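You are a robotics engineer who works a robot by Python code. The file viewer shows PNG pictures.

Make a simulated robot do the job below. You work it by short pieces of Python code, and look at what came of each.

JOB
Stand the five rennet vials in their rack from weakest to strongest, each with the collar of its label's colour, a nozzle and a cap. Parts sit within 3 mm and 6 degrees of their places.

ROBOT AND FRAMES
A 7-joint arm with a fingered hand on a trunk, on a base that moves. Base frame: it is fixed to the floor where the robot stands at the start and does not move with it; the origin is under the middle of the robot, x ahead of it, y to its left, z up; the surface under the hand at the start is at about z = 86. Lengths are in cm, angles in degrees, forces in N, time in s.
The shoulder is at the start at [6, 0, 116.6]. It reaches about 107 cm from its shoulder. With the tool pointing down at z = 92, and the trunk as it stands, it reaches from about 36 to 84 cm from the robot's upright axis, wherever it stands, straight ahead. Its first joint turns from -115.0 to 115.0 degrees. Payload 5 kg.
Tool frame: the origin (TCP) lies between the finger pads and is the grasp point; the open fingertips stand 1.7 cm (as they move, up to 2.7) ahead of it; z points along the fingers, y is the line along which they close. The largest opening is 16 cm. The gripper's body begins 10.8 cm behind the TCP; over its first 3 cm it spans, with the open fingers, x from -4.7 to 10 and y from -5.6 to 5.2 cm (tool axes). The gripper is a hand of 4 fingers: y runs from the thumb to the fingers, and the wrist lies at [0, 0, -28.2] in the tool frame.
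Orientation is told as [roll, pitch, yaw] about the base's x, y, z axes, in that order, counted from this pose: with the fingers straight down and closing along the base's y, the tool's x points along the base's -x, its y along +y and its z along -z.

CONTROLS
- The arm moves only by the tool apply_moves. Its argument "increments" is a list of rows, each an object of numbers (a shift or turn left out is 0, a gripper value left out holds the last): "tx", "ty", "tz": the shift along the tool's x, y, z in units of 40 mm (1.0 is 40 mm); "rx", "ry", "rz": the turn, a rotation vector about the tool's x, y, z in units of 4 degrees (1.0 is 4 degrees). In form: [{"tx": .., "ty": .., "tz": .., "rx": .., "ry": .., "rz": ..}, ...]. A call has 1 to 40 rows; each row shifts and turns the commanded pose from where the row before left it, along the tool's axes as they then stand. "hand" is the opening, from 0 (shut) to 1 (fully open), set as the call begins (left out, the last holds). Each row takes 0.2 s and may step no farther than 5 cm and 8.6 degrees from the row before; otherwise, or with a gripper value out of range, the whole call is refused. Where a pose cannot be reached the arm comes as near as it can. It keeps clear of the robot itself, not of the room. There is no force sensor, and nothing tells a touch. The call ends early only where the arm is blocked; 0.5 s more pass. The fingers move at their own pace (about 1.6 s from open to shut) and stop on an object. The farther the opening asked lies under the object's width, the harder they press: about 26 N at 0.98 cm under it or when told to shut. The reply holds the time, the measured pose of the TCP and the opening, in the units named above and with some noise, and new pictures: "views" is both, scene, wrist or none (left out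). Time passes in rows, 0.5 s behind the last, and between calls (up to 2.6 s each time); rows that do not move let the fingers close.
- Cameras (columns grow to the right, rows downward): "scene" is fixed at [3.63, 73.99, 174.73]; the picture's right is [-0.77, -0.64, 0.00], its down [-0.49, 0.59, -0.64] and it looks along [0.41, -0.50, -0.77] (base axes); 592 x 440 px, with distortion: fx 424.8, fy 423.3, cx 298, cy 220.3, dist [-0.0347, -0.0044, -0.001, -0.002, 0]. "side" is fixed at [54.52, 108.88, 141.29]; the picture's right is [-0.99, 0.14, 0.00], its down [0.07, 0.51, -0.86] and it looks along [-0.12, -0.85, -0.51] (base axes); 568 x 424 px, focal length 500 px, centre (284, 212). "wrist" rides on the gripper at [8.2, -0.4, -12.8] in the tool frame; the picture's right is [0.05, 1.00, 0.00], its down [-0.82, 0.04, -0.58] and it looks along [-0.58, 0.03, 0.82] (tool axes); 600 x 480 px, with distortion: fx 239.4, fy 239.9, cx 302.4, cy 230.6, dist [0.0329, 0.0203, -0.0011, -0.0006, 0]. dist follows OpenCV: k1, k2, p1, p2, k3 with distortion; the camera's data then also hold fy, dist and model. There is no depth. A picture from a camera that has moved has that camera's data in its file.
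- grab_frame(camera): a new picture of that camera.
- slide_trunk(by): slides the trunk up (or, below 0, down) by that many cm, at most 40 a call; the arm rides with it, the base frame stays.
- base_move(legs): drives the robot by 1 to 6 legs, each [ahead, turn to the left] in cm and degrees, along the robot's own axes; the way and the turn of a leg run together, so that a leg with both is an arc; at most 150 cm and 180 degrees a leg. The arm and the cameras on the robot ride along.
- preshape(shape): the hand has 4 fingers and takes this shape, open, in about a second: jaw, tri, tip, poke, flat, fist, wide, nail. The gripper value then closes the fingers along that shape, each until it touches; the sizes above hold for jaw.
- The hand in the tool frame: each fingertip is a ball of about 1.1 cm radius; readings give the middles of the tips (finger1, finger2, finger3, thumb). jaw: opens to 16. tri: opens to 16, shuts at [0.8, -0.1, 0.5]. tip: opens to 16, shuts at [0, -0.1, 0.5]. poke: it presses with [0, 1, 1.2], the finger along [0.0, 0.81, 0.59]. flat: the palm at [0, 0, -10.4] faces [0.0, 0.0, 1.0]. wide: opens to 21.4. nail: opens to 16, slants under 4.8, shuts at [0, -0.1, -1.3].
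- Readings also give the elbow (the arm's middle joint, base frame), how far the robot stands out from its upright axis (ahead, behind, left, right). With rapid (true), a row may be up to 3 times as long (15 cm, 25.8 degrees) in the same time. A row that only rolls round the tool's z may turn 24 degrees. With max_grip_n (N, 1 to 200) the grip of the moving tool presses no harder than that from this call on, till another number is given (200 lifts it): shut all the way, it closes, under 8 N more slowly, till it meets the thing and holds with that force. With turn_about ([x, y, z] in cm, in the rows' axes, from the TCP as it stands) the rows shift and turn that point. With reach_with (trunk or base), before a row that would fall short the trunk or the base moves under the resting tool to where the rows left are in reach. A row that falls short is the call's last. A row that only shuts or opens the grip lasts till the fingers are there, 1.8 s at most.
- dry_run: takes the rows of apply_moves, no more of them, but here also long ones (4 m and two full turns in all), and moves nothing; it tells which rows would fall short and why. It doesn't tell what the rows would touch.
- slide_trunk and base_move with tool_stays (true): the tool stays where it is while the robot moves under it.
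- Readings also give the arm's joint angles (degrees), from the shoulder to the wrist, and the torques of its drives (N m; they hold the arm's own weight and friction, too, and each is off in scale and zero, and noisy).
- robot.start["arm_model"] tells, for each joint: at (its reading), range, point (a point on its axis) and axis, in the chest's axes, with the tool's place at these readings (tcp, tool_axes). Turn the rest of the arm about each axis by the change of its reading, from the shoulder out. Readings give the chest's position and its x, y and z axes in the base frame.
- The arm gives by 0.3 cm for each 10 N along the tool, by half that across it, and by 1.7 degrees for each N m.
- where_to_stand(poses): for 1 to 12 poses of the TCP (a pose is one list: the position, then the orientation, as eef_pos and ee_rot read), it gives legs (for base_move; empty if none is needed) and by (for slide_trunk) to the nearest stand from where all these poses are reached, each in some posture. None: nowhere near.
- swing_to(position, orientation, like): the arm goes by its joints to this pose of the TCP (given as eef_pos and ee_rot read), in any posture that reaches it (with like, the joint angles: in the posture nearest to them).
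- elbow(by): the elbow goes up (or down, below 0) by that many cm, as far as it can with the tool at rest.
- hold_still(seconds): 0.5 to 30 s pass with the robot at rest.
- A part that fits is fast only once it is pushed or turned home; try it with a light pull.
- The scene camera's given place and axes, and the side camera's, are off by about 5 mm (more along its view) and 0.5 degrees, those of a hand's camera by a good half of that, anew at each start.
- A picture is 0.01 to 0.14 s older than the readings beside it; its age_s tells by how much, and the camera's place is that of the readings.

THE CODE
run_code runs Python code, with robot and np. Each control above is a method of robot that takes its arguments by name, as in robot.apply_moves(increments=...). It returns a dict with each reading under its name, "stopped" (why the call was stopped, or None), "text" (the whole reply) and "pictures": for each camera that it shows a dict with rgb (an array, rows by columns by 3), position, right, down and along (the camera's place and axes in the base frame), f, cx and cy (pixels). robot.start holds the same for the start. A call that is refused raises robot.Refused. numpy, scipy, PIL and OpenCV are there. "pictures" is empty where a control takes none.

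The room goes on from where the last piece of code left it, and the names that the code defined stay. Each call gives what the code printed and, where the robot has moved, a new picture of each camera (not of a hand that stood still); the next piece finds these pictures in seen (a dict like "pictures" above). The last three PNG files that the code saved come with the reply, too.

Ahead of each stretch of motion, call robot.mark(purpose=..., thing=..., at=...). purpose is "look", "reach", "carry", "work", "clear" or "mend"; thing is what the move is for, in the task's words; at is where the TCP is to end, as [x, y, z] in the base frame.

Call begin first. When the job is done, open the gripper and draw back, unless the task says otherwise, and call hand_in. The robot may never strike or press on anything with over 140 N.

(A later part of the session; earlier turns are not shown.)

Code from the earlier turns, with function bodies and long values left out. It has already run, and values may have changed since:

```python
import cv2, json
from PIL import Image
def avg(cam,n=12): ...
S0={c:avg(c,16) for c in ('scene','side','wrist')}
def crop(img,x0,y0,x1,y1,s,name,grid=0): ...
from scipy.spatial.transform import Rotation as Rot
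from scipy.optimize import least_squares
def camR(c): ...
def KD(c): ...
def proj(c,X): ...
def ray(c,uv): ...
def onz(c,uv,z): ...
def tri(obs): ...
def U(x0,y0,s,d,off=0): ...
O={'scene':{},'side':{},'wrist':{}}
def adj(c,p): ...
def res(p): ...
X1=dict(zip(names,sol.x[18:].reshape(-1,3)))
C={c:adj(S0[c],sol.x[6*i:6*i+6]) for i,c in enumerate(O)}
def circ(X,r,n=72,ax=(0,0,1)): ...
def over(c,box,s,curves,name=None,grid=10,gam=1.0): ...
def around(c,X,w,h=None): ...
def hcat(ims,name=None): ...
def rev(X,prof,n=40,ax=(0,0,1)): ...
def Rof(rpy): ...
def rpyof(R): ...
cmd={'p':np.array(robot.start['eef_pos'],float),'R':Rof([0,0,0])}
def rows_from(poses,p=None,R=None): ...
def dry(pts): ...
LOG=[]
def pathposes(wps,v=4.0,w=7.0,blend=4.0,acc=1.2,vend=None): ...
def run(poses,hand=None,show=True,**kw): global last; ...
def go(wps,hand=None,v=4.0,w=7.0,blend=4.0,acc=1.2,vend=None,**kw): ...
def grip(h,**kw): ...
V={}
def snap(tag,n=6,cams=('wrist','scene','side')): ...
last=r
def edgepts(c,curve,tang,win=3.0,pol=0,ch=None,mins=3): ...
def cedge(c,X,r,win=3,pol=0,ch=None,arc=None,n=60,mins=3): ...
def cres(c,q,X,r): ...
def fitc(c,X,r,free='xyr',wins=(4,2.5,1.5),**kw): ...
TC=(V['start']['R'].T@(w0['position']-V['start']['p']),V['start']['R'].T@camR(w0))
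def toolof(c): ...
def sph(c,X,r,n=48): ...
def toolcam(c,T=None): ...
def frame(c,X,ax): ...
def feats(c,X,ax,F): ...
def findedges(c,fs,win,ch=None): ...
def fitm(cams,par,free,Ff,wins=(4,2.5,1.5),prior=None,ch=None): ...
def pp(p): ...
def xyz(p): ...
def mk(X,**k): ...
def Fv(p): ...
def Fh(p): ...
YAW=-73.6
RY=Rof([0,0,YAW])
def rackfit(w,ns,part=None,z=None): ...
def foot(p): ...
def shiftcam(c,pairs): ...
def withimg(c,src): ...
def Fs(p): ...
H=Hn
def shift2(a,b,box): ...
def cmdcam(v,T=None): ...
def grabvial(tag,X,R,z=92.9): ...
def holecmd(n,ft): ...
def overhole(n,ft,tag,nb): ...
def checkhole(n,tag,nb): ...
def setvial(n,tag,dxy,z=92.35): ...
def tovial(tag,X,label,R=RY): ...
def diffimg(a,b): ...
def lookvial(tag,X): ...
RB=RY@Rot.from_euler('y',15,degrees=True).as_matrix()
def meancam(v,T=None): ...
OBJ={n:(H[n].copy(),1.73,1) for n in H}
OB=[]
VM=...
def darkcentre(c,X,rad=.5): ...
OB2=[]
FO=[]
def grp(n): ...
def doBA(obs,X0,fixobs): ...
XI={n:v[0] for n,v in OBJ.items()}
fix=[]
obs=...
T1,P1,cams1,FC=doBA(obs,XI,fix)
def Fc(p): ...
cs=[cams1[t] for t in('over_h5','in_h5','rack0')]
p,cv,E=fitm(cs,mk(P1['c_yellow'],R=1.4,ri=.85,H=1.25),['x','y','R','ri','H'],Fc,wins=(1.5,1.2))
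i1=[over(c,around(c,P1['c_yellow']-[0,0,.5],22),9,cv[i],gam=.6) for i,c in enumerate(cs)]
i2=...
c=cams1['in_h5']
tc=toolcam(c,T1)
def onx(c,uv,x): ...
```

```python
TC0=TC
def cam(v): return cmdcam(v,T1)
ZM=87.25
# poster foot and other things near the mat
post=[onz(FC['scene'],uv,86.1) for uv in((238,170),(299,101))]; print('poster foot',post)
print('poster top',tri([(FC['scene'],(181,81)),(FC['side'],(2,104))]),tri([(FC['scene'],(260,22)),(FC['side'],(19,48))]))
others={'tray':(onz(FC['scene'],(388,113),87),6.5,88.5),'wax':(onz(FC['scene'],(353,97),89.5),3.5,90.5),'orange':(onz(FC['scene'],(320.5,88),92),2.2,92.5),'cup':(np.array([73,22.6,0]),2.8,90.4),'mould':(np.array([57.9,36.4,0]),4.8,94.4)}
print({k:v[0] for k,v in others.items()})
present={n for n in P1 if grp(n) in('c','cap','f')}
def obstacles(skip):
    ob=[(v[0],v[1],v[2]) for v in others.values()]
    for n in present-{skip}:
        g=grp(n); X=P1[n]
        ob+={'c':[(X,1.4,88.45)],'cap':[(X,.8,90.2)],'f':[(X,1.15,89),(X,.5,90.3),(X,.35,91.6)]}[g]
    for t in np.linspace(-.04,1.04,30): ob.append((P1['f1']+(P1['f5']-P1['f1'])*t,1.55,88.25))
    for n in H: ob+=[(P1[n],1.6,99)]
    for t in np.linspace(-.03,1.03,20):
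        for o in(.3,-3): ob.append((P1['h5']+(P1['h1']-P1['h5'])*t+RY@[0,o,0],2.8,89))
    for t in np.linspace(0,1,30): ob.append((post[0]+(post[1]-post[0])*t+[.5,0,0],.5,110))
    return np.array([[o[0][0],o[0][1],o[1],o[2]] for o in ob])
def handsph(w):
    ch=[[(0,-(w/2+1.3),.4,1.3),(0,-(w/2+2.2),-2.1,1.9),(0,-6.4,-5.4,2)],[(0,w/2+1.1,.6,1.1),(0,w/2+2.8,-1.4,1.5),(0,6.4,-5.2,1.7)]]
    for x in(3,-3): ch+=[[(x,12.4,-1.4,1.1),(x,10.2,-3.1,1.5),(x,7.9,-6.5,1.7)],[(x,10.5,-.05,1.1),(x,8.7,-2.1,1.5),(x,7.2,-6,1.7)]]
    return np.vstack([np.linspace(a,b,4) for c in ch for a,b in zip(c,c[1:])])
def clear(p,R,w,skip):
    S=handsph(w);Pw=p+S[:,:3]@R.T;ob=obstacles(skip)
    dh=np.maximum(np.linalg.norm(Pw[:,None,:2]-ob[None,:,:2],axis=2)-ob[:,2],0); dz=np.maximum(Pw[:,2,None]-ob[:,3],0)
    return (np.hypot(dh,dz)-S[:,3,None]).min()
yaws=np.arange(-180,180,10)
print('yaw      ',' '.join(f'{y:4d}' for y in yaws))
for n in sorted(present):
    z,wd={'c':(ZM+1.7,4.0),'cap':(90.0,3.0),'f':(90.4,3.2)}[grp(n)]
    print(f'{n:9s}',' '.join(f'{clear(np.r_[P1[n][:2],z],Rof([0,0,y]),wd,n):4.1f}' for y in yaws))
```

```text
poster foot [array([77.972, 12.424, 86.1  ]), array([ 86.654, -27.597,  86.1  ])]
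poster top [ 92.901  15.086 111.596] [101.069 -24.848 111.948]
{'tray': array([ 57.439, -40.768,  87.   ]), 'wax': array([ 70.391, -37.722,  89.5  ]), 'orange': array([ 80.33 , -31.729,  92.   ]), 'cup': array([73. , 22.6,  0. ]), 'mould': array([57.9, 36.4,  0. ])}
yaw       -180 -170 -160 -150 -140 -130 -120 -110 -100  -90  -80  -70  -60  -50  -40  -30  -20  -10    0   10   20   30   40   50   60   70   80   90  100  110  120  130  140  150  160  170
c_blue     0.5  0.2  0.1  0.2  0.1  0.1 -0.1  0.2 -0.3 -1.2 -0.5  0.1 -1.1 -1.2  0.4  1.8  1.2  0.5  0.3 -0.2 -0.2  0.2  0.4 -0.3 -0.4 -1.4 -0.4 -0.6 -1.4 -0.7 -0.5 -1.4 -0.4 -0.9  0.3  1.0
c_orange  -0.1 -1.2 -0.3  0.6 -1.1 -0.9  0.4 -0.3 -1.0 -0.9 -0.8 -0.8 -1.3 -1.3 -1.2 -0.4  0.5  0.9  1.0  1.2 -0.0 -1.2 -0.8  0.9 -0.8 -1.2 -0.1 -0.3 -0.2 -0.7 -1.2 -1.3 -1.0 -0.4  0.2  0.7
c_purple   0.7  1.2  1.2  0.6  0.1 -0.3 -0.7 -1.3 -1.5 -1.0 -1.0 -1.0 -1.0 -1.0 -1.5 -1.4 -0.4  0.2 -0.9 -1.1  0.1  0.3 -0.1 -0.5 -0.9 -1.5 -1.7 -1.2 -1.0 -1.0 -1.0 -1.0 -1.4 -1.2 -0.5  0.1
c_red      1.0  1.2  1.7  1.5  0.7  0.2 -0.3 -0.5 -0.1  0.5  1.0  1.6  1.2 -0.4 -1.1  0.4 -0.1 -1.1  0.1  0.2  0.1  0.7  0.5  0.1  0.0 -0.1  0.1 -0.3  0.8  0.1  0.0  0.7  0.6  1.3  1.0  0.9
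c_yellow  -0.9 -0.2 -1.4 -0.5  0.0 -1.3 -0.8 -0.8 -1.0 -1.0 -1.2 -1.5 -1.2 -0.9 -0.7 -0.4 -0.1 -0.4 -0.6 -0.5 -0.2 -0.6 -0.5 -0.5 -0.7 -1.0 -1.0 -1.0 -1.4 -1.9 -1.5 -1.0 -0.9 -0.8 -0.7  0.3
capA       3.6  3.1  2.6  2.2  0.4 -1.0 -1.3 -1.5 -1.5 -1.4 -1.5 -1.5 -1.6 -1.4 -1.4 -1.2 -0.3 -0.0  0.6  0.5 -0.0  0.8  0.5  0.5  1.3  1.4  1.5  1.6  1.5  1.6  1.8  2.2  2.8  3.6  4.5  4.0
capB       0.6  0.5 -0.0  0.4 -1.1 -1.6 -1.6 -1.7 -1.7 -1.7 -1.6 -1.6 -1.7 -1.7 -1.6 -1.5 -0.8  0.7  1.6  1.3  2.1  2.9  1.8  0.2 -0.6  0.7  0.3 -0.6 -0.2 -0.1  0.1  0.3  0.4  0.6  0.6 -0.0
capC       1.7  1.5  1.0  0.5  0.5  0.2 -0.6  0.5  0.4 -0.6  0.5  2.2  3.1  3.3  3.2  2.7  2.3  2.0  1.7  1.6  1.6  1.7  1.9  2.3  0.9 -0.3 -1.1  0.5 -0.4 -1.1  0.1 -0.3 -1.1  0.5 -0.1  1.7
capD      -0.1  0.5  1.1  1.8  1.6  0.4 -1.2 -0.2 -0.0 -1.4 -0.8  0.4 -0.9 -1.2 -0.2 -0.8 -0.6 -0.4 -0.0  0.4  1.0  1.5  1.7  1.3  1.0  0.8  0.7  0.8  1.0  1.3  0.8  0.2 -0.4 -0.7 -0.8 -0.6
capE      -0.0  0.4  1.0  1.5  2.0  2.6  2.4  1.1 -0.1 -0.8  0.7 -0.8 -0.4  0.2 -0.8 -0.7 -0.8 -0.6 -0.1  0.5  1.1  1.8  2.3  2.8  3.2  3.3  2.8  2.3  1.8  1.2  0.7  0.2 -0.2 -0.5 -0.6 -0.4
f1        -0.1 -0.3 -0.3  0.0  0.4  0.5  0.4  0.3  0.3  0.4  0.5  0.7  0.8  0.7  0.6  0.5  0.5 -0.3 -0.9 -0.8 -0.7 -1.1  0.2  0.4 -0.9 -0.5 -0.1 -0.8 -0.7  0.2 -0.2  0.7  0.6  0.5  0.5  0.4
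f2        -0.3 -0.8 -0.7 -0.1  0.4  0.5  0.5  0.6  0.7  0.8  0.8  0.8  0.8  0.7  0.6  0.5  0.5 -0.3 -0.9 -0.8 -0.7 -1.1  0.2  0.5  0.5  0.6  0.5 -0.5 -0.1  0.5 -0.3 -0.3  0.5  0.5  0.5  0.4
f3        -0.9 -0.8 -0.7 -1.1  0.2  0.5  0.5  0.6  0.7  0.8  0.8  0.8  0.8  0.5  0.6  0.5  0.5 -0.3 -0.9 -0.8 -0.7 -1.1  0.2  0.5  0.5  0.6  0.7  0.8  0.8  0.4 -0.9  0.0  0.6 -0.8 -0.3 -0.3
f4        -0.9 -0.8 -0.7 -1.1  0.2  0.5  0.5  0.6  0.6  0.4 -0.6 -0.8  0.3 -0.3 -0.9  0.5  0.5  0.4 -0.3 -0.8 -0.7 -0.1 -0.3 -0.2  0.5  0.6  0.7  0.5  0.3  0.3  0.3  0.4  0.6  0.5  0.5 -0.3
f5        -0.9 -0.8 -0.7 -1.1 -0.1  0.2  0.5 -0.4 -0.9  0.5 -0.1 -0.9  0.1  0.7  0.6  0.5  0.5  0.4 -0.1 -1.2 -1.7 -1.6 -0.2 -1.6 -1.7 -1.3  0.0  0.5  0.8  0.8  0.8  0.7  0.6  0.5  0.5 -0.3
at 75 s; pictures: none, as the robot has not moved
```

```python
import itertools,functools
ys=np.arange(-230,40,5); parts=sorted(present); allp=set(present)
GZ={'c':(ZM+1.72,4.0),'cap':(90.1,3.0),'f':(90.7,2.6)}
tab={}
for n in parts:
    z,wd=GZ[grp(n)]
    present=set(); base=np.array([clear(np.r_[P1[n][:2],z],Rof([0,0,y]),wd,n) for y in ys]); tab[n,None]=base
    for m in parts:
        if m==n: continue
        X=P1[m]; ob=np.array([[X[0],X[1],r,h] for r,h in {'c':[(1.4,88.45)],'cap':[(.8,90.2)],'f':[(1.15,89),(.5,90.3),(.35,91.6)]}[grp(m)]]); S=handsph(wd); o=[]
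        for y in ys:
            Pw=np.r_[P1[n][:2],z]+S[:,:3]@Rof([0,0,y]).T
            o.append((np.hypot(np.maximum(np.linalg.norm(Pw[:,None,:2]-ob[None,:,:2],axis=2)-ob[:,2],0),np.maximum(Pw[:,2,None]-ob[:,3],0))-S[:,3,None]).min())
        tab[n,m]=np.array(o)
present=set(allp)
def bestyaw(n,rem):
    cl=np.min([tab[n,None]]+[tab[n,m] for m in rem if m!=n],0); cost=np.maximum(1.1-cl,0)**2*10+np.abs(ys-YAW)/100; i=cost.argmin(); return cost[i],ys[i],cl[i]
@functools.lru_cache(None)
def plan(rem):
    if not rem: return 0,()
    nc,nf,ncap=[5-sum(grp(n)==g for n in rem) for g in('c','f','cap')]; best=(1e9,())
    for n in rem:
        if grp(n)=='f' and nf>=nc or grp(n)=='cap' and ncap>=nf: continue
        c,y,cl=bestyaw(n,rem); c+=.05*(grp(n)=='f')*(5-nc)+.05*(grp(n)=='cap')*(5-nf); r=plan(rem-{n})
        if c+r[0]<best[0]: best=(c+r[0],((n,int(y),round(float(cl),1)),)+r[1])
    return best
print(plan(frozenset(parts)))
print(ys[:18]);print(tab['c_yellow',None][:18].round(1)); print(ys[-22:]);print(tab['c_yellow',None][-22:].round(1))
```

```text
(np.float64(7.350576222055306), (('c_red', -75, 1.4), ('c_purple', -160, 1.2), ('f3', -75, 0.9), ('capB', -5, 1.4), ('c_orange', -30, 1.2), ('c_blue', -75, 4.0), ('f2', -75, 0.9), ('capD', -135, 1.1), ('c_yellow', -180, 0.9), ('f1', -75, 0.9), ('capC', -75, 3.8), ('f4', -75, 0.9), ('f5', -75, 0.9), ('capE', -110, 1.1), ('capA', -10, 1.3)))
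[-230 -225 -220 -215 -210 -205 -200 -195 -190 -185 -180 -175 -170 -165 -160 -155 -150 -145]
[-1.  -1.  -0.9 -0.8 -0.6 -0.4 -0.2  0.1  0.3  0.6  0.9  0.5 -0.2 -0.3 -0.3 -0.3 -0.3 -0. ]
[-70 -65 -60 -55 -50 -45 -40 -35 -30 -25 -20 -15 -10  -5   0   5  10  15  20  25  30  35]
[-1.  -1.  -1.  -1.  -0.9 -0.8 -0.7 -0.5 -0.4 -0.2 -0.1  0.2 -0.4 -0.6 -0.6 -0.3 -0.5 -0.3 -0.2 -0.6 -0.6 -0.3]
at 75 s; pictures: none, as the robot has not moved
```

```python
X=P1['c_red']
robot.mark(purpose="reach",thing="red collar",at=[66.1,-5.2,89.0])
go([(np.r_[cmd['p'][:2],101],RB),(np.r_[X[:2],99],RY),(np.r_[X[:2],92.0],RY)],blend=[4,5],hand=4.6/16)
v=snap('pre_c_red');c=cam(v)
CH={'c_red':(1,-1,0),'c_orange':(1,-.5,-.3),'c_yellow':(1,0,-.6),'c_blue':(-.3,-.5,1),'c_purple':(.4,-.8,.8)}
p,cv,E=fitm(c,mk(X,R=1.39,ri=.84,H=1.2),['x','y','R','ri','H'],Fc,wins=(3,1.5,1.2)); print(pp(p),cmd['R'].T@(xyz(p)-cmd['p']))
over(c,(260,150,345,230),10,cv[0],'a.png',gam=.7);
print(np.round(last['fingertips'],2).tolist())
```

```text
19 rows t 79.2 cmd [66.105 -5.229 92.   ] [  0.    0.  -73.6] read [65.71, -5.13, 92.16] [-0.1, 0.1, -73.7] w 4.69 stop None 
   tips [0.07, 3.39, 0.6] [-0.01, -3.62, 0.42] tq [-0.21, -32.95, -0.46, -5.68, 0.29, -0.25, 0.04] q [5.2, 40.2, 0.5, 91.4, -15.5, 56.6, -36.1]
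x=66.405 y=-5.351 z=88.436 R=1.364 ri=0.888 H=1.193 res=0.142 n=69.000 [-0.202  0.253  3.564]
[[3.03, 12.42, -1.5], [0.07, 3.39, 0.6], [-3.0, 12.16, -1.18], [-0.01, -3.62, 0.42]]
at 79 s; pictures: scene, wrist, side, a.png
```

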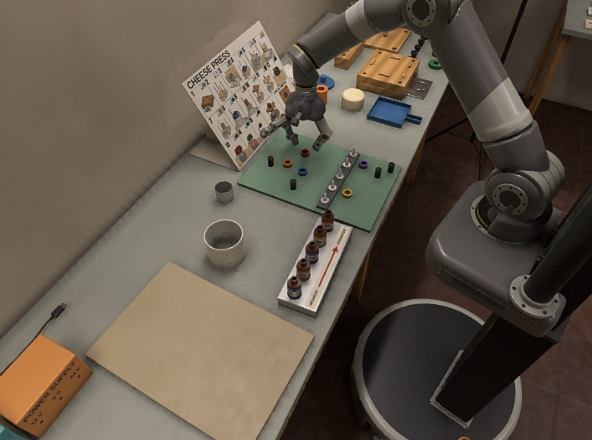

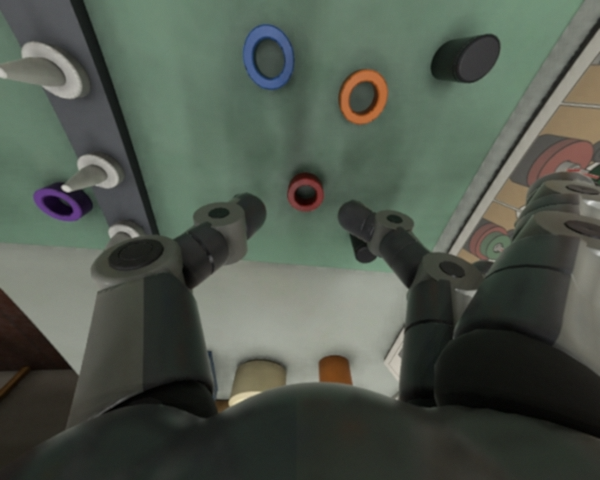

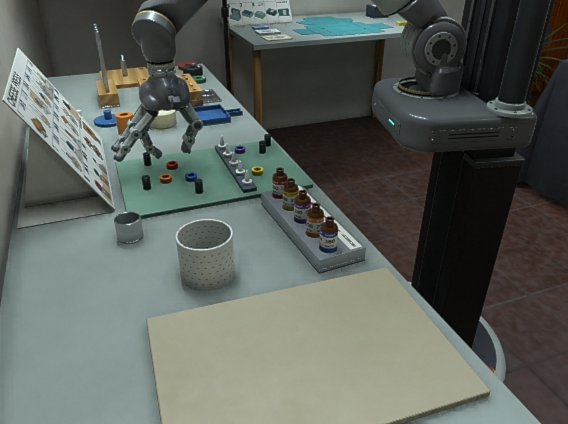

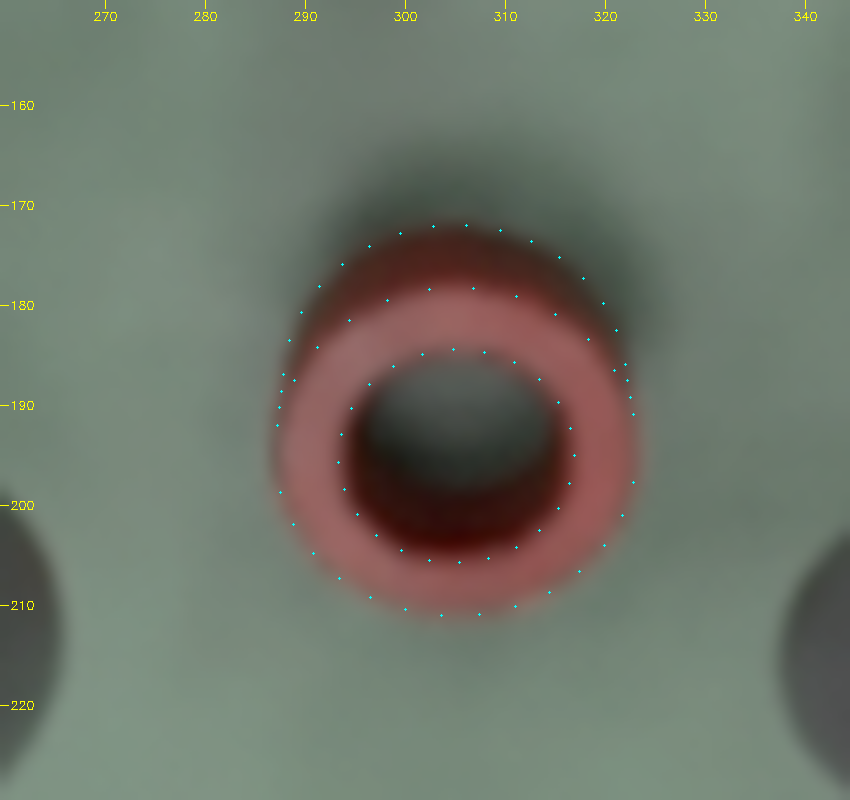

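```python
print(np.round([np.array(r['eef_pos'])-cp for cp,cR,r in LOG],2).T)
def ringpx(c,n,X=None):
    X=P1[n] if X is None else X
    g=grp(n)
    if g=='c': kw=dict(ch=CH[n],pol=-1); r=1.4
    elif g=='f': kw=dict(pol=-1); r=1.16
    elif g=='h': kw=dict(pol=1); r=1.73
    if g=='c':
        F=lambda p:[('c',p['R'],0,90,270,20,-1),('c',p['ri'],0,0,345,24,1)]
        p,cv,E=fitm(c,mk(X,R=1.4,ri=.85),['x','y','R','ri'],F,wins=(4,2,1.3),ch=CH[n]); return proj(c,xyz(p))[0],p['res'],p['n']/44,(p['R'],p['ri'])
    Xf,rf,e_,e=fitc(c,X,r,wins=(4,2,1.3),mins=4,**kw)
    return proj(c,Xf)[0],e,np.mean(np.abs(cres(c,e_,Xf,rf))<.45)*len(e_)/60,rf
def locate(v,ns,extra=(),show=True):
    c0=meancam(v,T1); obs=list(extra)
    for n in ns:
        try: uv,e,g,r=ringpx(c0,n)
        except Exception as ex: continue
        if show: print('  ',n,uv-proj(c0,P1[n])[0],round(e,2),round(g,2),np.round(r,3))
        if g>.6 and e<.3: obs.append((P1[n],uv))
    def mkc(d):
        R=Rot.from_rotvec(np.radians(d[3:])).as_matrix()@c0['tR']; c=dict(c0); c['tp']=c0['tp']+d[:3]; c['tR']=R; c['position']=c['tp']+R@T1[0]; c['right'],c['down'],c['along']=(R@T1[1]).T; return c
    f=lambda d:np.r_[d/[.08,.08,.08,.08,.08,.08],((proj(mkc(d),[o[0] for o in obs])-np.array([o[1] for o in obs]))/.5).ravel()]
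    s=least_squares(f,np.zeros(6),loss='soft_l1'); c=mkc(s.x)
    print('tool',c['tp'],rpyof(c['tR']),'mean was',c0['tp'],'res',np.round(s.fun[6:]*.5,1)); return c
c=locate(v,['c_red','c_blue','c_orange','f3','f2','c_purple'])
uv=ringpx(c,'c_red')[0]; X=onz(c,uv,88.44); print(X,c['tR'].T@(X-c['tp']))
```

```text
[[ 0.04 -0.19 -0.18 -0.18 -0.05 -0.14 -0.11 -0.04  0.01  0.01  0.01 -0.11 -0.16 -0.16  0.02 -0.02 -0.01 -0.01 -0.07 -0.12 -0.11 -0.05 -0.13 -0.12
  -0.08 -0.09 -0.06 -0.12 -0.19 -0.19 -0.19 -0.17 -0.22 -0.4 ]
 [-0.06  0.05  0.03  0.04  0.04 -0.04 -0.08 -0.15  0.03 -0.01 -0.01  0.04 -0.   -0.    0.02  0.17  0.04  0.05  0.04  0.02  0.03 -0.03  0.05  0.05
   0.1   0.12  0.12  0.03 -0.09 -0.09  0.07  0.04  0.03  0.1 ]
 [ 0.11  0.07  0.01  0.02 -0.02  0.1   0.14 -0.02 -0.04 -0.04 -0.02  0.05  0.12  0.1   0.05 -0.09  0.01 -0.01  0.04  0.24  0.23  0.13  0.05  0.07
   0.06  0.02 -0.02 -0.03  0.1   0.11  0.09  0.26  0.    0.16]]
   c_red [0.624 0.734] 0.13 1.0 [1.387 0.829]
   c_blue [1.147 1.726] 0.2 1.0 [1.377 0.865]
   c_orange [0.166 1.664] 0.11 1.0 [1.387 0.855]
   f3 [2.754 2.947] 0.09 0.85 1.14
   f2 [1.142 1.103] 0.06 0.82 1.142
   c_purple [2.505 1.175] 0.14 1.0 [1.348 0.844]
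tool [65.798 -5.077 92.109] [ -0.019   0.083 -73.668] mean was [65.867 -5.143 92.08 ] res [-0.   0.1 -0.3  0.3  0.2 -0.1  0.  -0.4  0.7  0.2 -0.5 -0.2]
[66.105 -5.217 88.44 ] [-0.225  0.257  3.668]
at 79 s; pictures: none, as the robot has not moved
```

```python
tgt=cmd['p']+(np.r_[X[:2],ZM+1.75]-c['tp'])
go([(tgt+[0,0,1.5],RY),(tgt,RY)],v=1.5,acc=.6,vend=.35,blend=1)
v=snap('at_c_red');c=locate(v,['c_red','c_blue','c_orange','f3'])
uv=ringpx(c,'c_red')[0]; X=onz(c,uv,88.44); print(X,c['tR'].T@(X-c['tp']))
hcat([over(c,(240,170,365,250),7,rev(X,[(1.4,0),(.85,0)]),gam=.7),over(withimg(FC['side'],v['side']),(145,140,205,185),12,[],gam=.7)],'a.png');
```

```text
6 rows t 80.6 cmd [66.413 -5.368 88.891] [  0.    0.  -73.6] read [66.18, -5.31, 89.12] [0.0, 0.1, -73.7] w 4.69 stop None 
   tips [0.07, 3.39, 0.6] [-0.01, -3.62, 0.42] tq [-0.52, -34.14, -0.39, -5.27, 0.31, -0.27, 0.04] q [5.5, 43.6, 0.6, 90.7, -14.7, 53.4, -35.3]
   c_red [0.718 0.099] 0.15 1.0 [1.375 0.844]
   c_blue [ 1.136 -0.657] 0.22 0.93 [1.381 0.859]
   c_orange [ 0.68  -0.071] 0.12 1.0 [1.391 0.855]
   f3 [3.176 0.979] 0.07 0.18 1.109
tool [66.216 -5.374 89.013] [  0.001   0.092 -73.61 ] mean was [66.25  -5.35  89.019] res [-0.1 -0.2 -0.2  0.3  0.2 -0.2]
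[66.116 -5.238 88.44 ] [ 0.158 -0.058  0.573]
at 81 s; pictures: scene, wrist, side, a.png
```

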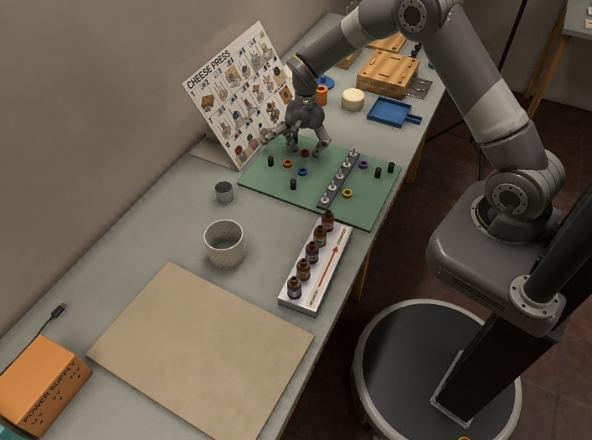

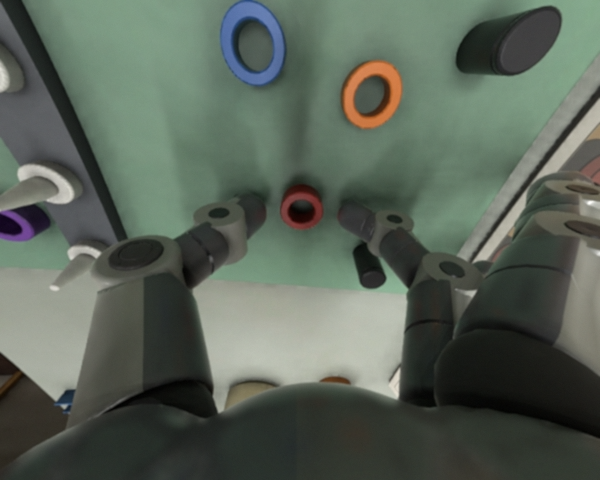

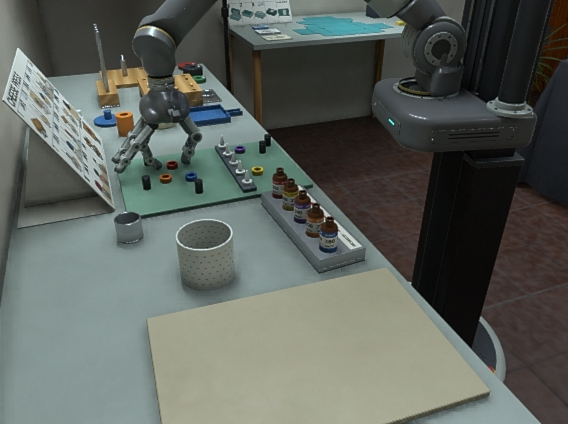

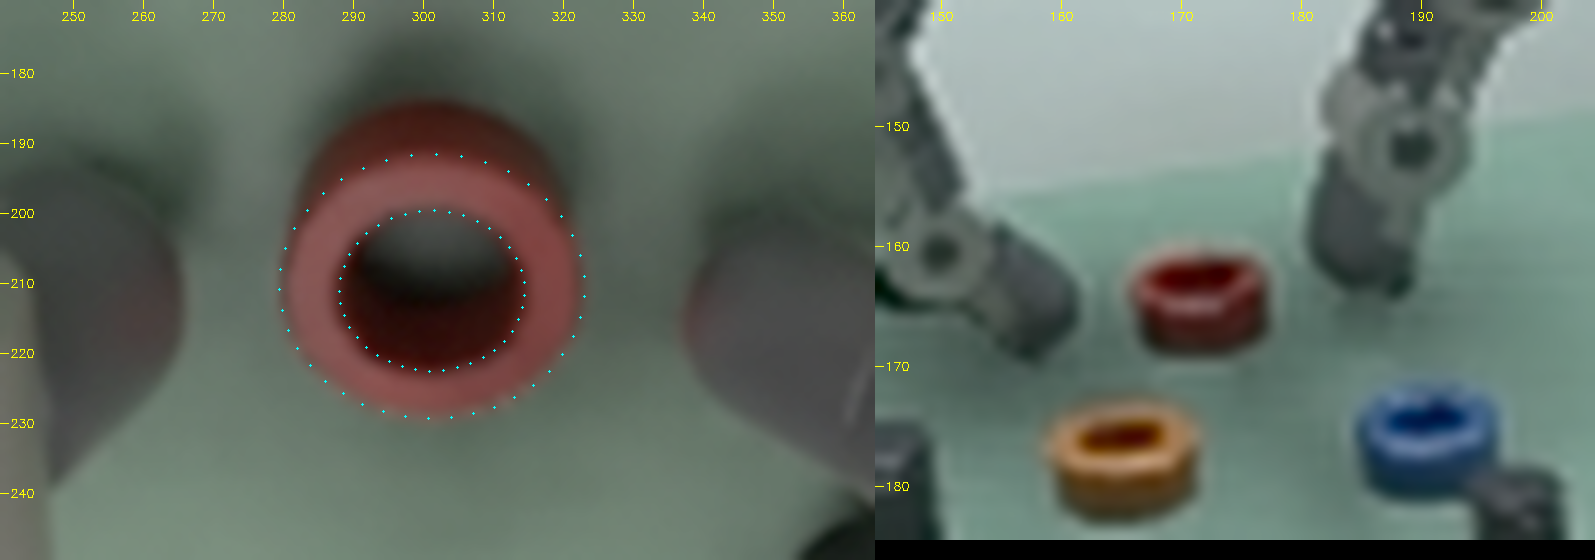

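```python
go([(cmd['p']+RY@[.13,-.04,.07],RY)],v=.5,acc=.5)
grip(0,max_grip_n=10)
v=snap('grip_c_red');c=locate(v,['c_blue','c_orange'])
def collarpose(c,n,X,free=('x','y','z'),prior=None,wins=(3,1.5,1.2)):
    F=lambda p:[('c',1.385,0,135,225,10,-1),('c',1.385,0,-50,50,10,-1),('c',.85,0,0,345,24,1),('c',1.385,-1.2,-55,55,12,-1)]
    p,cv,E=fitm(c,mk(X),list(free),F,wins=wins,ch=CH[n],prior=prior); return p,cv
p,cv=collarpose(c,'c_red',X,('x','y','z','ax','ay')); print(pp(p),c['tR'].T@(xyz(p)-c['tp']))
hcat([over(c,(250,170,355,250),8,cv[0],gam=.7),over(withimg(FC['side'],v['side']),(145,140,205,185),12,[],gam=.7)],'a.png');print(last['fingertips'])
```

```text
2 rows t 81.5 cmd [66.338 -5.255 88.821] [  0.    0.  -73.6] read [66.07, -5.4, 89.11] [0.0, 0.1, -73.7] w 4.59 stop None 
   tips [0.07, 3.39, 0.6] [-0.01, -3.62, 0.42] tq [-1.32, -31.66, -0.55, -5.12, 0.23, -0.14, -0.02] q [5.5, 43.5, 0.6, 90.9, -14.6, 53.2, -35.2]
1 rows t 82.2 cmd [66.338 -5.255 88.821] [  0.    0.  -73.6] read [66.04, -5.41, 89.14] [-0.1, 0.1, -73.7] w 3.04 stop None 
   tips [0.01, 2.64, 0.61] [0.04, -2.84, 0.44] tq [-1.17, -31.51, -0.38, -5.57, 0.25, -0.38, -0.04] q [5.4, 43.5, 0.5, 90.8, -14.7, 53.4, -35.2]
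   c_blue [0.688 2.384] 0.15 1.0 [1.385 0.861]
   c_orange [-0.577  2.366] 0.12 1.0 [1.39  0.858]
tool [66.125 -5.301 89.04 ] [ -0.069   0.054 -73.637] mean was [66.155 -5.381 89.017] res [-0.2  0.2  0.2 -0.3]
x=66.117 y=-5.325 z=88.288 ax=0.029 ay=0.058 res=0.228 n=56.000 [-0.021 -0.014  0.752]
[[3.03, 12.42, -1.5], [0.01, 2.64, 0.61], [-2.99, 12.55, -1.51], [0.04, -2.84, 0.44]]
at 82 s; pictures: scene, wrist, side, a.png
```

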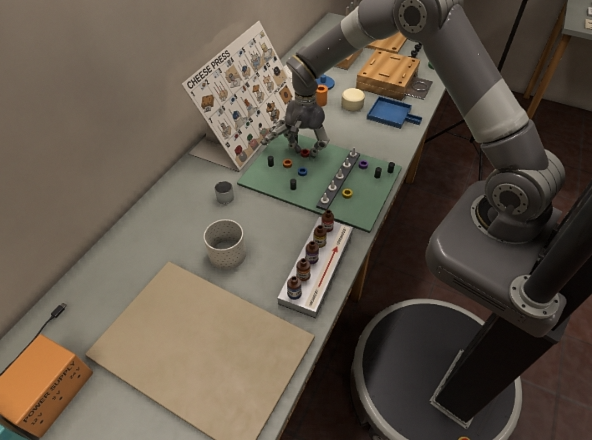

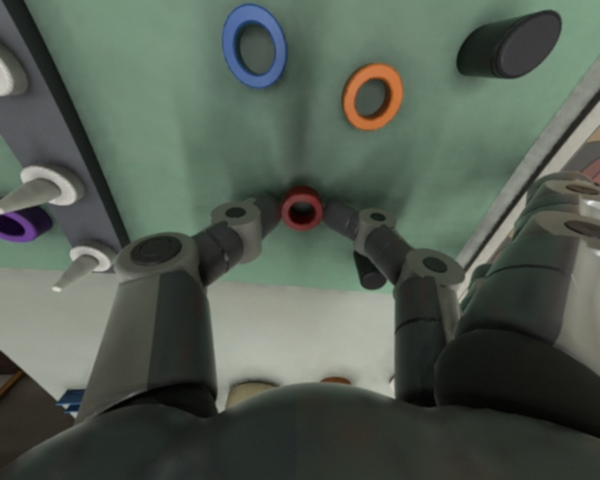

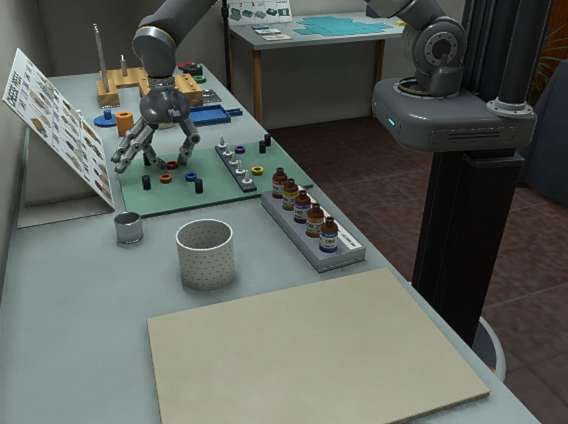

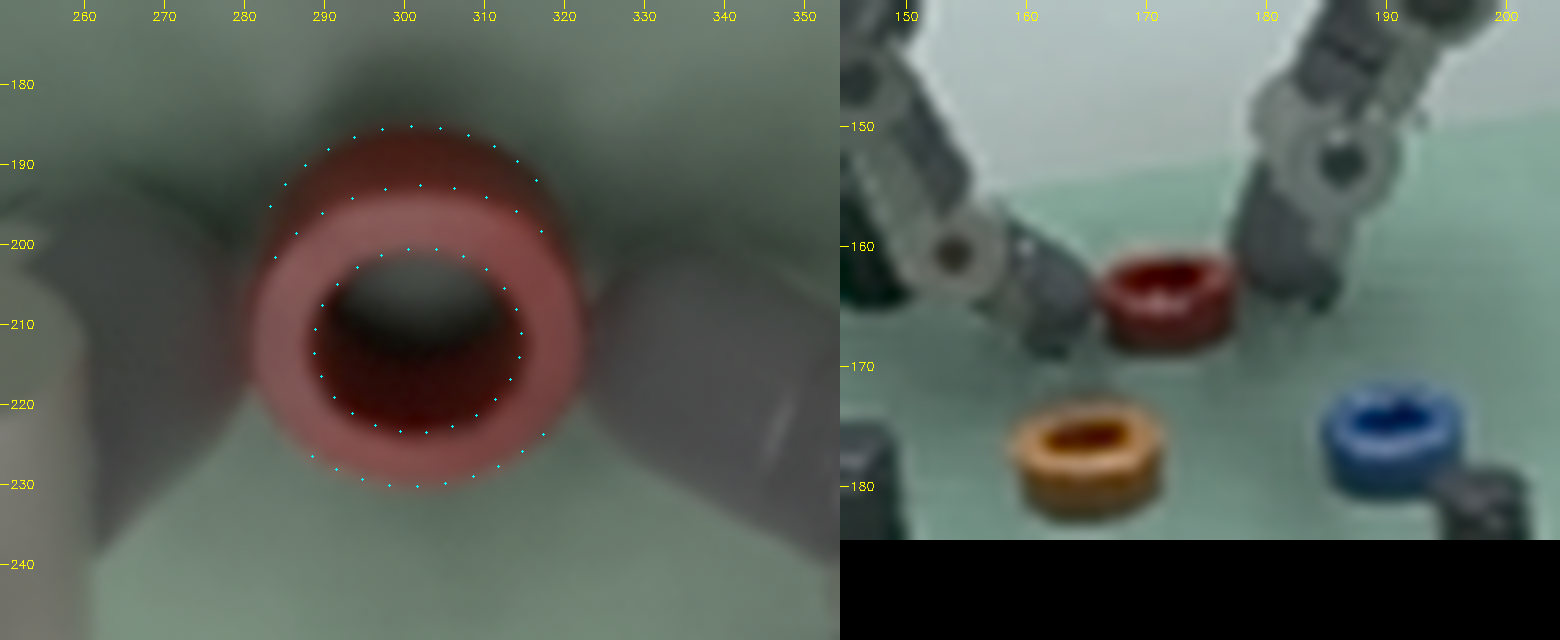

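```python
run([(cmd['p']+[0,0,.13],RY)]*3,hand=0,max_grip_n=12)
v=snap('grip_c_red');c=locate(v,['c_blue','c_orange'])
p,cv=collarpose(c,'c_red',X,('x','y','z','ax','ay')); print(pp(p),c['tR'].T@(xyz(p)-c['tp']))
hcat([over(c,(250,170,355,250),8,cv[0],gam=.7),over(withimg(FC['side'],v['side']),(145,140,205,185),12,[],gam=.7)],'a.png');print(last['fingertips'])
```

```text
3 rows t 83.5 cmd [66.338 -5.255 88.951] [  0.    0.  -73.6] read [66.06, -5.4, 89.14] [0.0, 0.1, -73.7] w 2.15 stop None 
   tips [-0.04, 1.95, 0.6] [-0.06, -2.36, 0.36] tq [-0.51, -33.93, -0.33, -5.11, 0.27, -0.27, 0.03] q [5.5, 43.5, 0.6, 90.9, -14.6, 53.3, -35.2]
   c_blue [0.342 2.29 ] 0.18 1.0 [1.384 0.863]
   c_orange [-0.528  2.522] 0.12 1.0 [1.394 0.86 ]
tool [66.147 -5.292 89.058] [  0.003   0.058 -73.635] mean was [66.17  -5.374 89.057] res [-0.1  0.2  0.1 -0.5]
x=66.097 y=-5.302 z=88.395 ax=-0.027 ay=0.033 res=0.163 n=56.000 [ 0.004 -0.051  0.663]
[[3.0, 10.51, 0.02], [-0.04, 1.95, 0.6], [-2.97, 10.44, -0.04], [-0.06, -2.36, 0.36]]
at 83 s; pictures: scene, wrist, side, a.png
```

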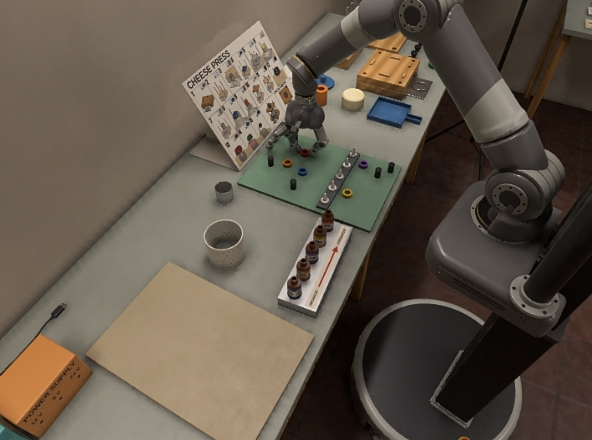

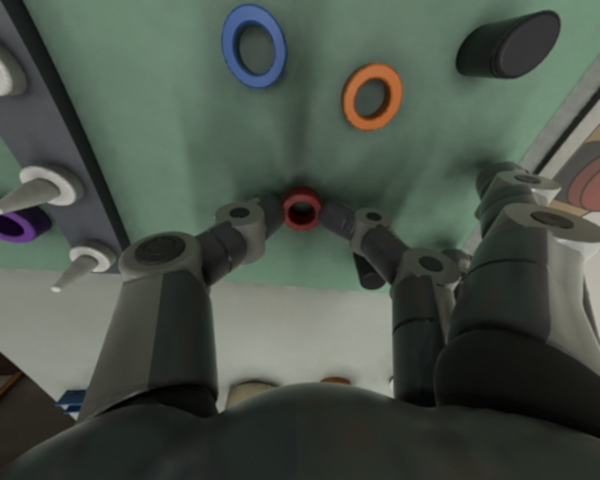

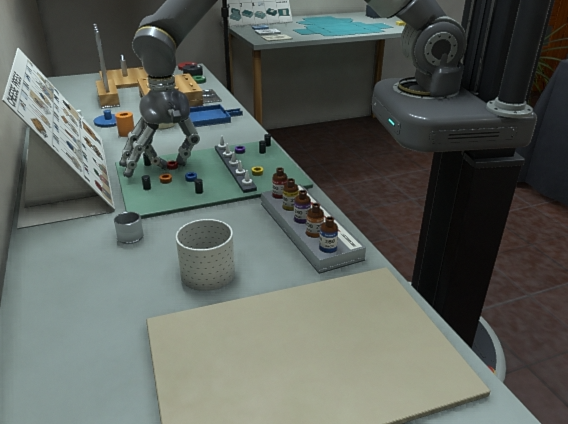

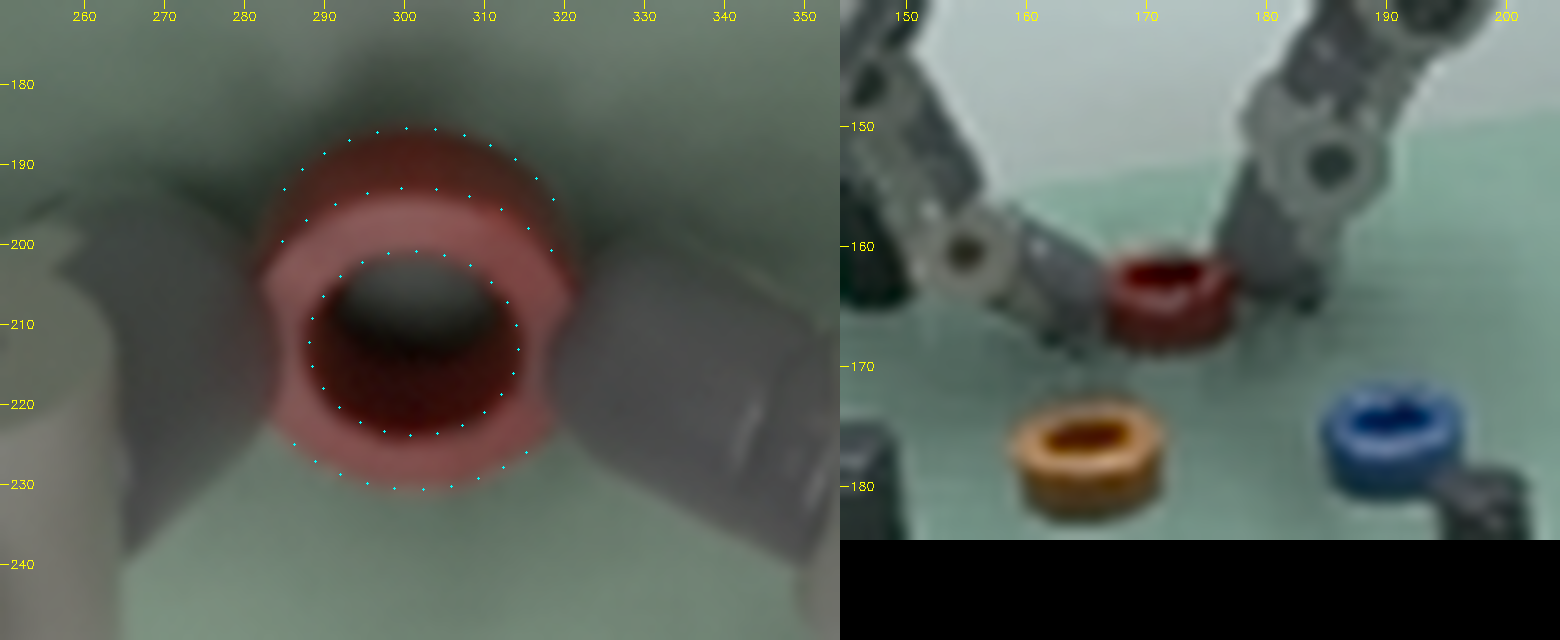

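```python
OFF=np.array([.1,-.03,-.06])   # command minus true, on average
robot.mark(purpose="carry",thing="red collar to the red vial's neck",at=[42.3,15.3,95.8])
t=P1['h5']*[1,1,0]+OFF
go([(cmd['p']+[0,0,6],RY),(np.r_[(t+RY@[0,4,0])[:2],101.5],RY),(t+[0,0,100.6],RY)],blend=[4,3],vend=.8)
v=snap('ov_c_red');c=meancam(v,T1)
print('in hand',shift2(V['grip_c_red']['wrist'],c,(286,195,316,230)))
over(c,(250,0,360,250),5,sum([rev(np.r_[P1[n][:2],95.25],[(.5,0),(.8,0)],20) for n in H],[]),'a.png',gam=.7);
```

```text
14 rows t 86.6 cmd [ 42.422  15.223 100.54 ] [  0.    0.  -73.6] read [42.07, 15.21, 100.76] [0.1, 0.0, -73.6] w 2.14 stop None 
   tips [-0.04, 1.95, 0.6] [-0.06, -2.36, 0.36] tq [0.22, -16.96, -0.38, -5.52, 0.27, -0.25, -0.03] q [-16.3, 7.6, 6.8, 128.3, -14.8, 51.3, -6.0]
in hand (array([-0.45,  6.62]), 0.72)
at 87 s; pictures: scene, wrist, side, a.png
```

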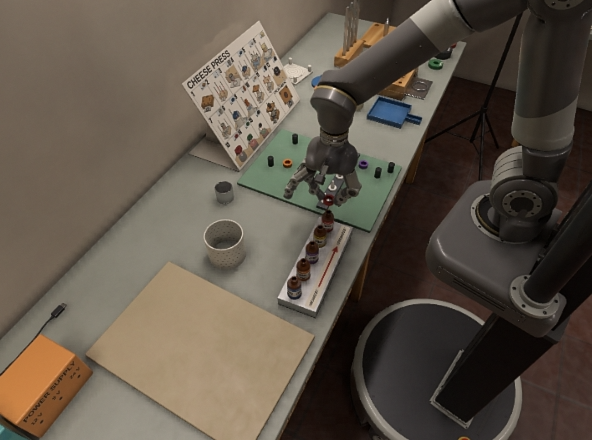

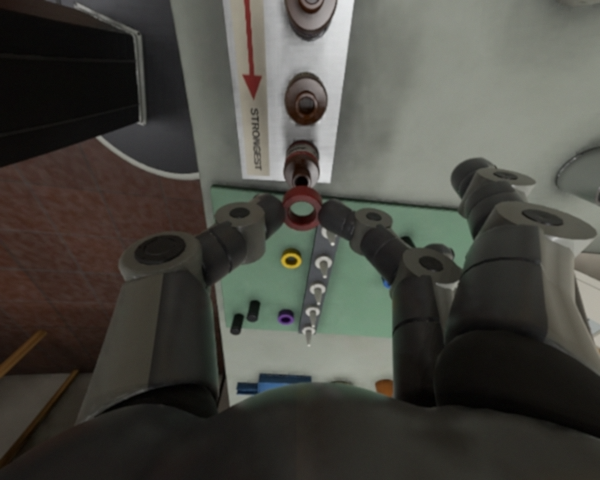

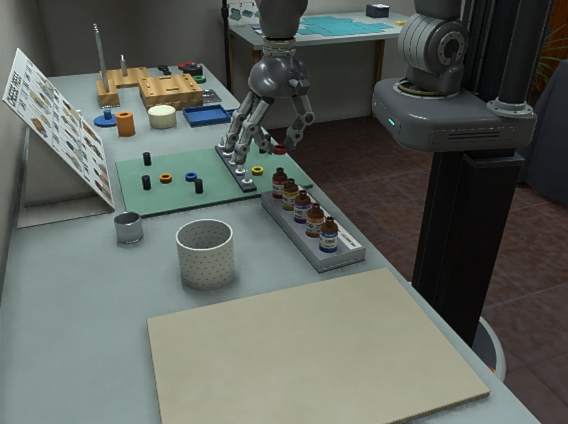

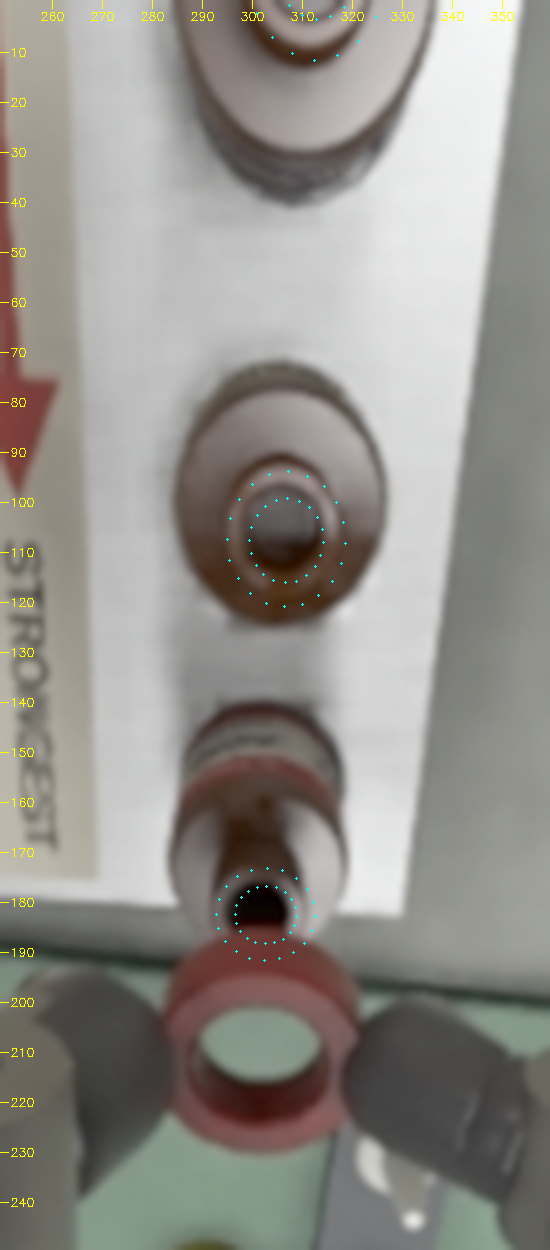

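```python
def mouthpx(c,X,arc=(0,345),search=True):
    Xi=onz(c,darkcentre(c,X),X[2]) if search else X
    F=lambda p:[('c',p['rb'],0,arc[0],arc[1],30,1)]
    p,cv,E=fitm(c,mk(Xi,rb=.51),['x','y','rb'],F,wins=(1.8,1.2,1.0),ch=(1,0,0),prior={'rb':.02}); return p,cv
seq={'h5':['rel_h5','over_h4','down_h4','rel_h4','over_h3','down_h3','rel_h3','over_h2','down_h2','rel_h2'],'h4':['rel_h4','over_h3','down_h3','rel_h3','over_h2','down_h2','rel_h2'],'h3':['rel_h3','over_h2','down_h2','rel_h2','over_h1','down_h1','rel_h1'],'h2':['rel_h2','over_h1','down_h1','rel_h1'],'h1':['rel_h1']}
OB3=[];tl=[]
for n,ts in seq.items():
    for t in ts:
        c=cams1.get(t) or meancam(V[t],T1); X=np.r_[P1[n][:2],95.25]
        if proj(c,X)[0][1]>376: continue
        p,cv=mouthpx(c,X); print(n,t,pp(p),(xyz(p)-X)[:2]); tl.append(over(c,around(c,X,14),5,cv[0],grid=0,gam=.6)[:135,:135])
        if p['res']<.2 and p['n']>24: OB3.append((t,'r_'+n,proj(c,xyz(p))[0]))
while len(tl)%9: tl.append(tl[0]*0)
Image.fromarray(np.vstack([hcat(tl[i:i+9]) for i in range(0,len(tl),9)])).save('a.png')
```

```text
h5 rel_h5 x=42.225 y=15.247 z=95.250 rb=0.516 res=0.143 n=31.000 [-0.097 -0.006]
h5 over_h4 x=42.229 y=15.253 z=95.250 rb=0.472 res=0.108 n=29.000 [-0.093  0.001]
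h5 down_h4 x=42.219 y=15.265 z=95.250 rb=0.469 res=0.147 n=31.000 [-0.103  0.012]
h5 rel_h4 x=42.230 y=15.263 z=95.250 rb=0.467 res=0.116 n=31.000 [-0.093  0.01 ]
h5 over_h3 x=42.230 y=15.237 z=95.250 rb=0.438 res=0.179 n=31.000 [-0.092 -0.016]
h5 down_h3 x=42.225 y=15.241 z=95.250 rb=0.450 res=0.138 n=27.000 [-0.097 -0.012]
h5 rel_h3 x=42.226 y=15.243 z=95.250 rb=0.448 res=0.203 n=28.000 [-0.096 -0.009]
h5 over_h2 x=42.270 y=15.137 z=95.250 rb=0.504 res=0.185 n=28.000 [-0.052 -0.115]
h4 rel_h4 x=40.693 y=20.498 z=95.250 rb=0.518 res=0.218 n=27.000 [-0.081  0.089]
h4 over_h3 x=40.741 y=20.459 z=95.250 rb=0.483 res=0.176 n=31.000 [-0.033  0.049]
h4 down_h3 x=40.715 y=20.484 z=95.250 rb=0.476 res=0.126 n=31.000 [-0.059  0.075]
h4 rel_h3 x=40.716 y=20.488 z=95.250 rb=0.477 res=0.107 n=31.000 [-0.058  0.079]
h4 over_h2 x=40.730 y=20.487 z=95.250 rb=0.446 res=0.115 n=31.000 [-0.044  0.078]
h4 down_h2 x=40.702 y=20.526 z=95.250 rb=0.448 res=0.188 n=31.000 [-0.072  0.117]
h4 rel_h2 x=40.699 y=20.529 z=95.250 rb=0.450 res=0.150 n=31.000 [-0.075  0.12 ]
h3 rel_h3 x=39.180 y=25.552 z=95.250 rb=0.544 res=0.198 n=28.000 [-0.049 -0.035]
h3 over_h2 x=39.170 y=25.593 z=95.250 rb=0.482 res=0.092 n=31.000 [-0.06   0.006]
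h3 down_h2 x=39.147 y=25.621 z=95.250 rb=0.477 res=0.142 n=31.000 [-0.082  0.034]
h3 rel_h2 x=39.151 y=25.623 z=95.250 rb=0.473 res=0.148 n=31.000 [-0.078  0.036]
h3 over_h1 x=39.125 y=25.569 z=95.250 rb=0.476 res=0.086 n=31.000 [-0.104 -0.017]
h2 rel_h2 x=37.642 y=30.856 z=95.250 rb=0.522 res=0.209 n=30.000 [-0.054  0.132]
h2 over_h1 x=37.620 y=30.798 z=95.250 rb=0.529 res=0.069 n=31.000 [-0.076  0.073]
h2 down_h1 x=37.604 y=30.825 z=95.250 rb=0.511 res=0.157 n=31.000 [-0.092  0.101]
h2 rel_h1 x=37.635 y=30.805 z=95.250 rb=0.536 res=0.141 n=28.000 [-0.061  0.08 ]
h1 rel_h1 x=36.165 y=35.930 z=95.250 rb=0.523 res=0.200 n=31.000 [0.01  0.034]
at 87 s; pictures: a.png
```

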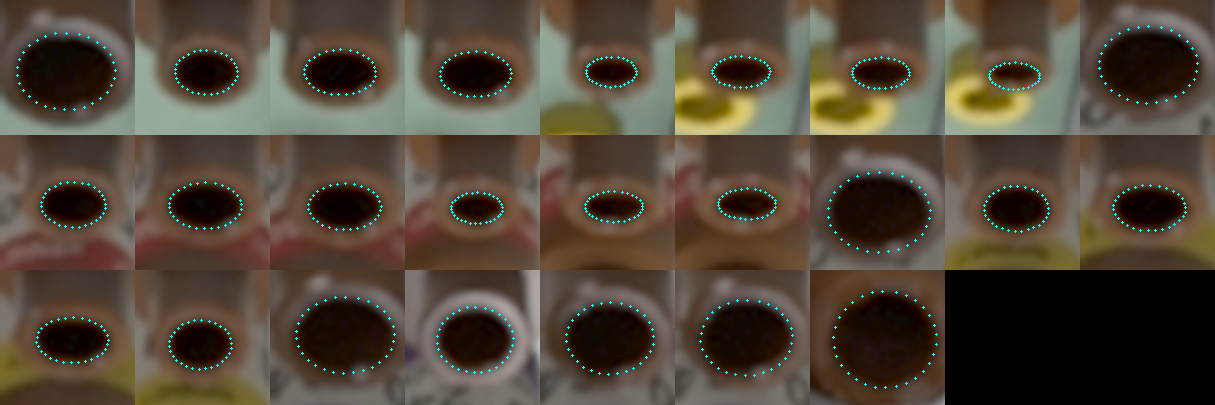

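```python
M={'h5':np.array([42.226,15.25,95.25]),'h4':np.array([40.71,20.49,95.25]),'h3':np.array([39.16,25.60,95.25]),'h2':np.array([37.63,30.82,95.25]),'h1':np.array([36.16,35.93,95.25])}
c=meancam(v,T1)
p5,cv5=mouthpx(c,M['h5'],(-100,100)); print(pp(p5))
F4=lambda p:[('c',p['rn'],0,-90,90,16,-1),('c',1.59,-1.95,60,300,30,1)]
p4,cv4,E=fitm(c,mk(M['h4']+[-.05,.15,0],rn=.78),['x','y','rn'],F4,wins=(2,1.5,1.2)); print(pp(p4))
c=locate(v,['c_yellow','c_purple','f4','f3','f2'],extra=[(M['h5'],proj(c,xyz(p5))[0]),(M['h4'],proj(c,xyz(p4))[0])])
for t in('at_c_red','grip_c_red','ov_c_red'):
    cc=meancam(V[t],T1)
    for fr in(('x','y','z'),('x','y','z','ax','ay')):
        p,cv=collarpose(cc,'c_red',cc['tp']+cc['tR']@[.05,-.05,.62],fr); print(t,pp(p),cc['tR'].T@(xyz(p)-cc['tp']),cc['tR'].T@[p.get('ax',0),p.get('ay',0),1])
print('mouth in tool',c['tR'].T@(M['h5']-c['tp']))
cc=meancam(v,T1)
hcat([over(cc,(270,60,340,240),6,cv5[0]+cv4[0]+cv[0],gam=.7),over(withimg(FC['side'],v['side']),(255,130,305,200),14,[],gam=.7)],'a.png');
```

```text
x=42.191 y=15.237 z=95.250 rb=0.530 res=0.054 n=31.000
x=40.676 y=20.518 z=95.250 rn=0.723 res=0.102 n=46.000
   c_yellow [-0.319 -0.454] 0.07 1.0 [1.418 0.783]
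   c_purple [-0.154 -0.2  ] 0.21 1.0 [1.419 0.698]
   f4 [-0.34  -0.443] 0.12 0.83 1.168
   f3 [-0.291 -0.352] 0.09 0.87 1.18
   f2 [-0.448 -0.299] 0.12 0.88 1.167
tool [ 42.292  15.212 100.667] [  0.1    -0.021 -73.577] mean was [ 42.255  15.225 100.647] res [ 0.1 -0.4 -0.1  0.2  0.1  0.2 -0.1 -0.1  0.1  0.2  0.   0.1  0.2  0. ]
at_c_red x=66.162 y=-5.259 z=88.357 res=0.265 n=56.000 [ 0.111 -0.059  0.662] [ 0.002  0.    -1.   ]
at_c_red x=66.164 y=-5.281 z=88.295 ax=-0.016 ay=0.035 res=0.180 n=56.000 [ 0.09  -0.063  0.724] [ 0.039 -0.005 -1.   ]
grip_c_red x=66.143 y=-5.391 z=88.410 res=0.259 n=56.000 [-0.009 -0.03   0.647] [ 0.001  0.    -1.   ]
grip_c_red x=66.121 y=-5.384 z=88.394 ax=-0.027 ay=0.033 res=0.159 n=56.000 [ 0.004 -0.05   0.663] [ 0.041 -0.017 -1.   ]
ov_c_red x=42.206 y=15.249 z=100.027 res=0.423 n=48.000 [ 0.037 -0.041  0.62 ] [-0.     0.002 -1.   ]
ov_c_red x=42.210 y=15.229 z=99.972 ax=-0.028 ay=0.030 res=0.235 n=47.000 [ 0.016 -0.043  0.675] [ 0.037 -0.016 -1.   ]
mouth in tool [ 0.057 -0.062  5.417]
at 87 s; pictures: a.png
```

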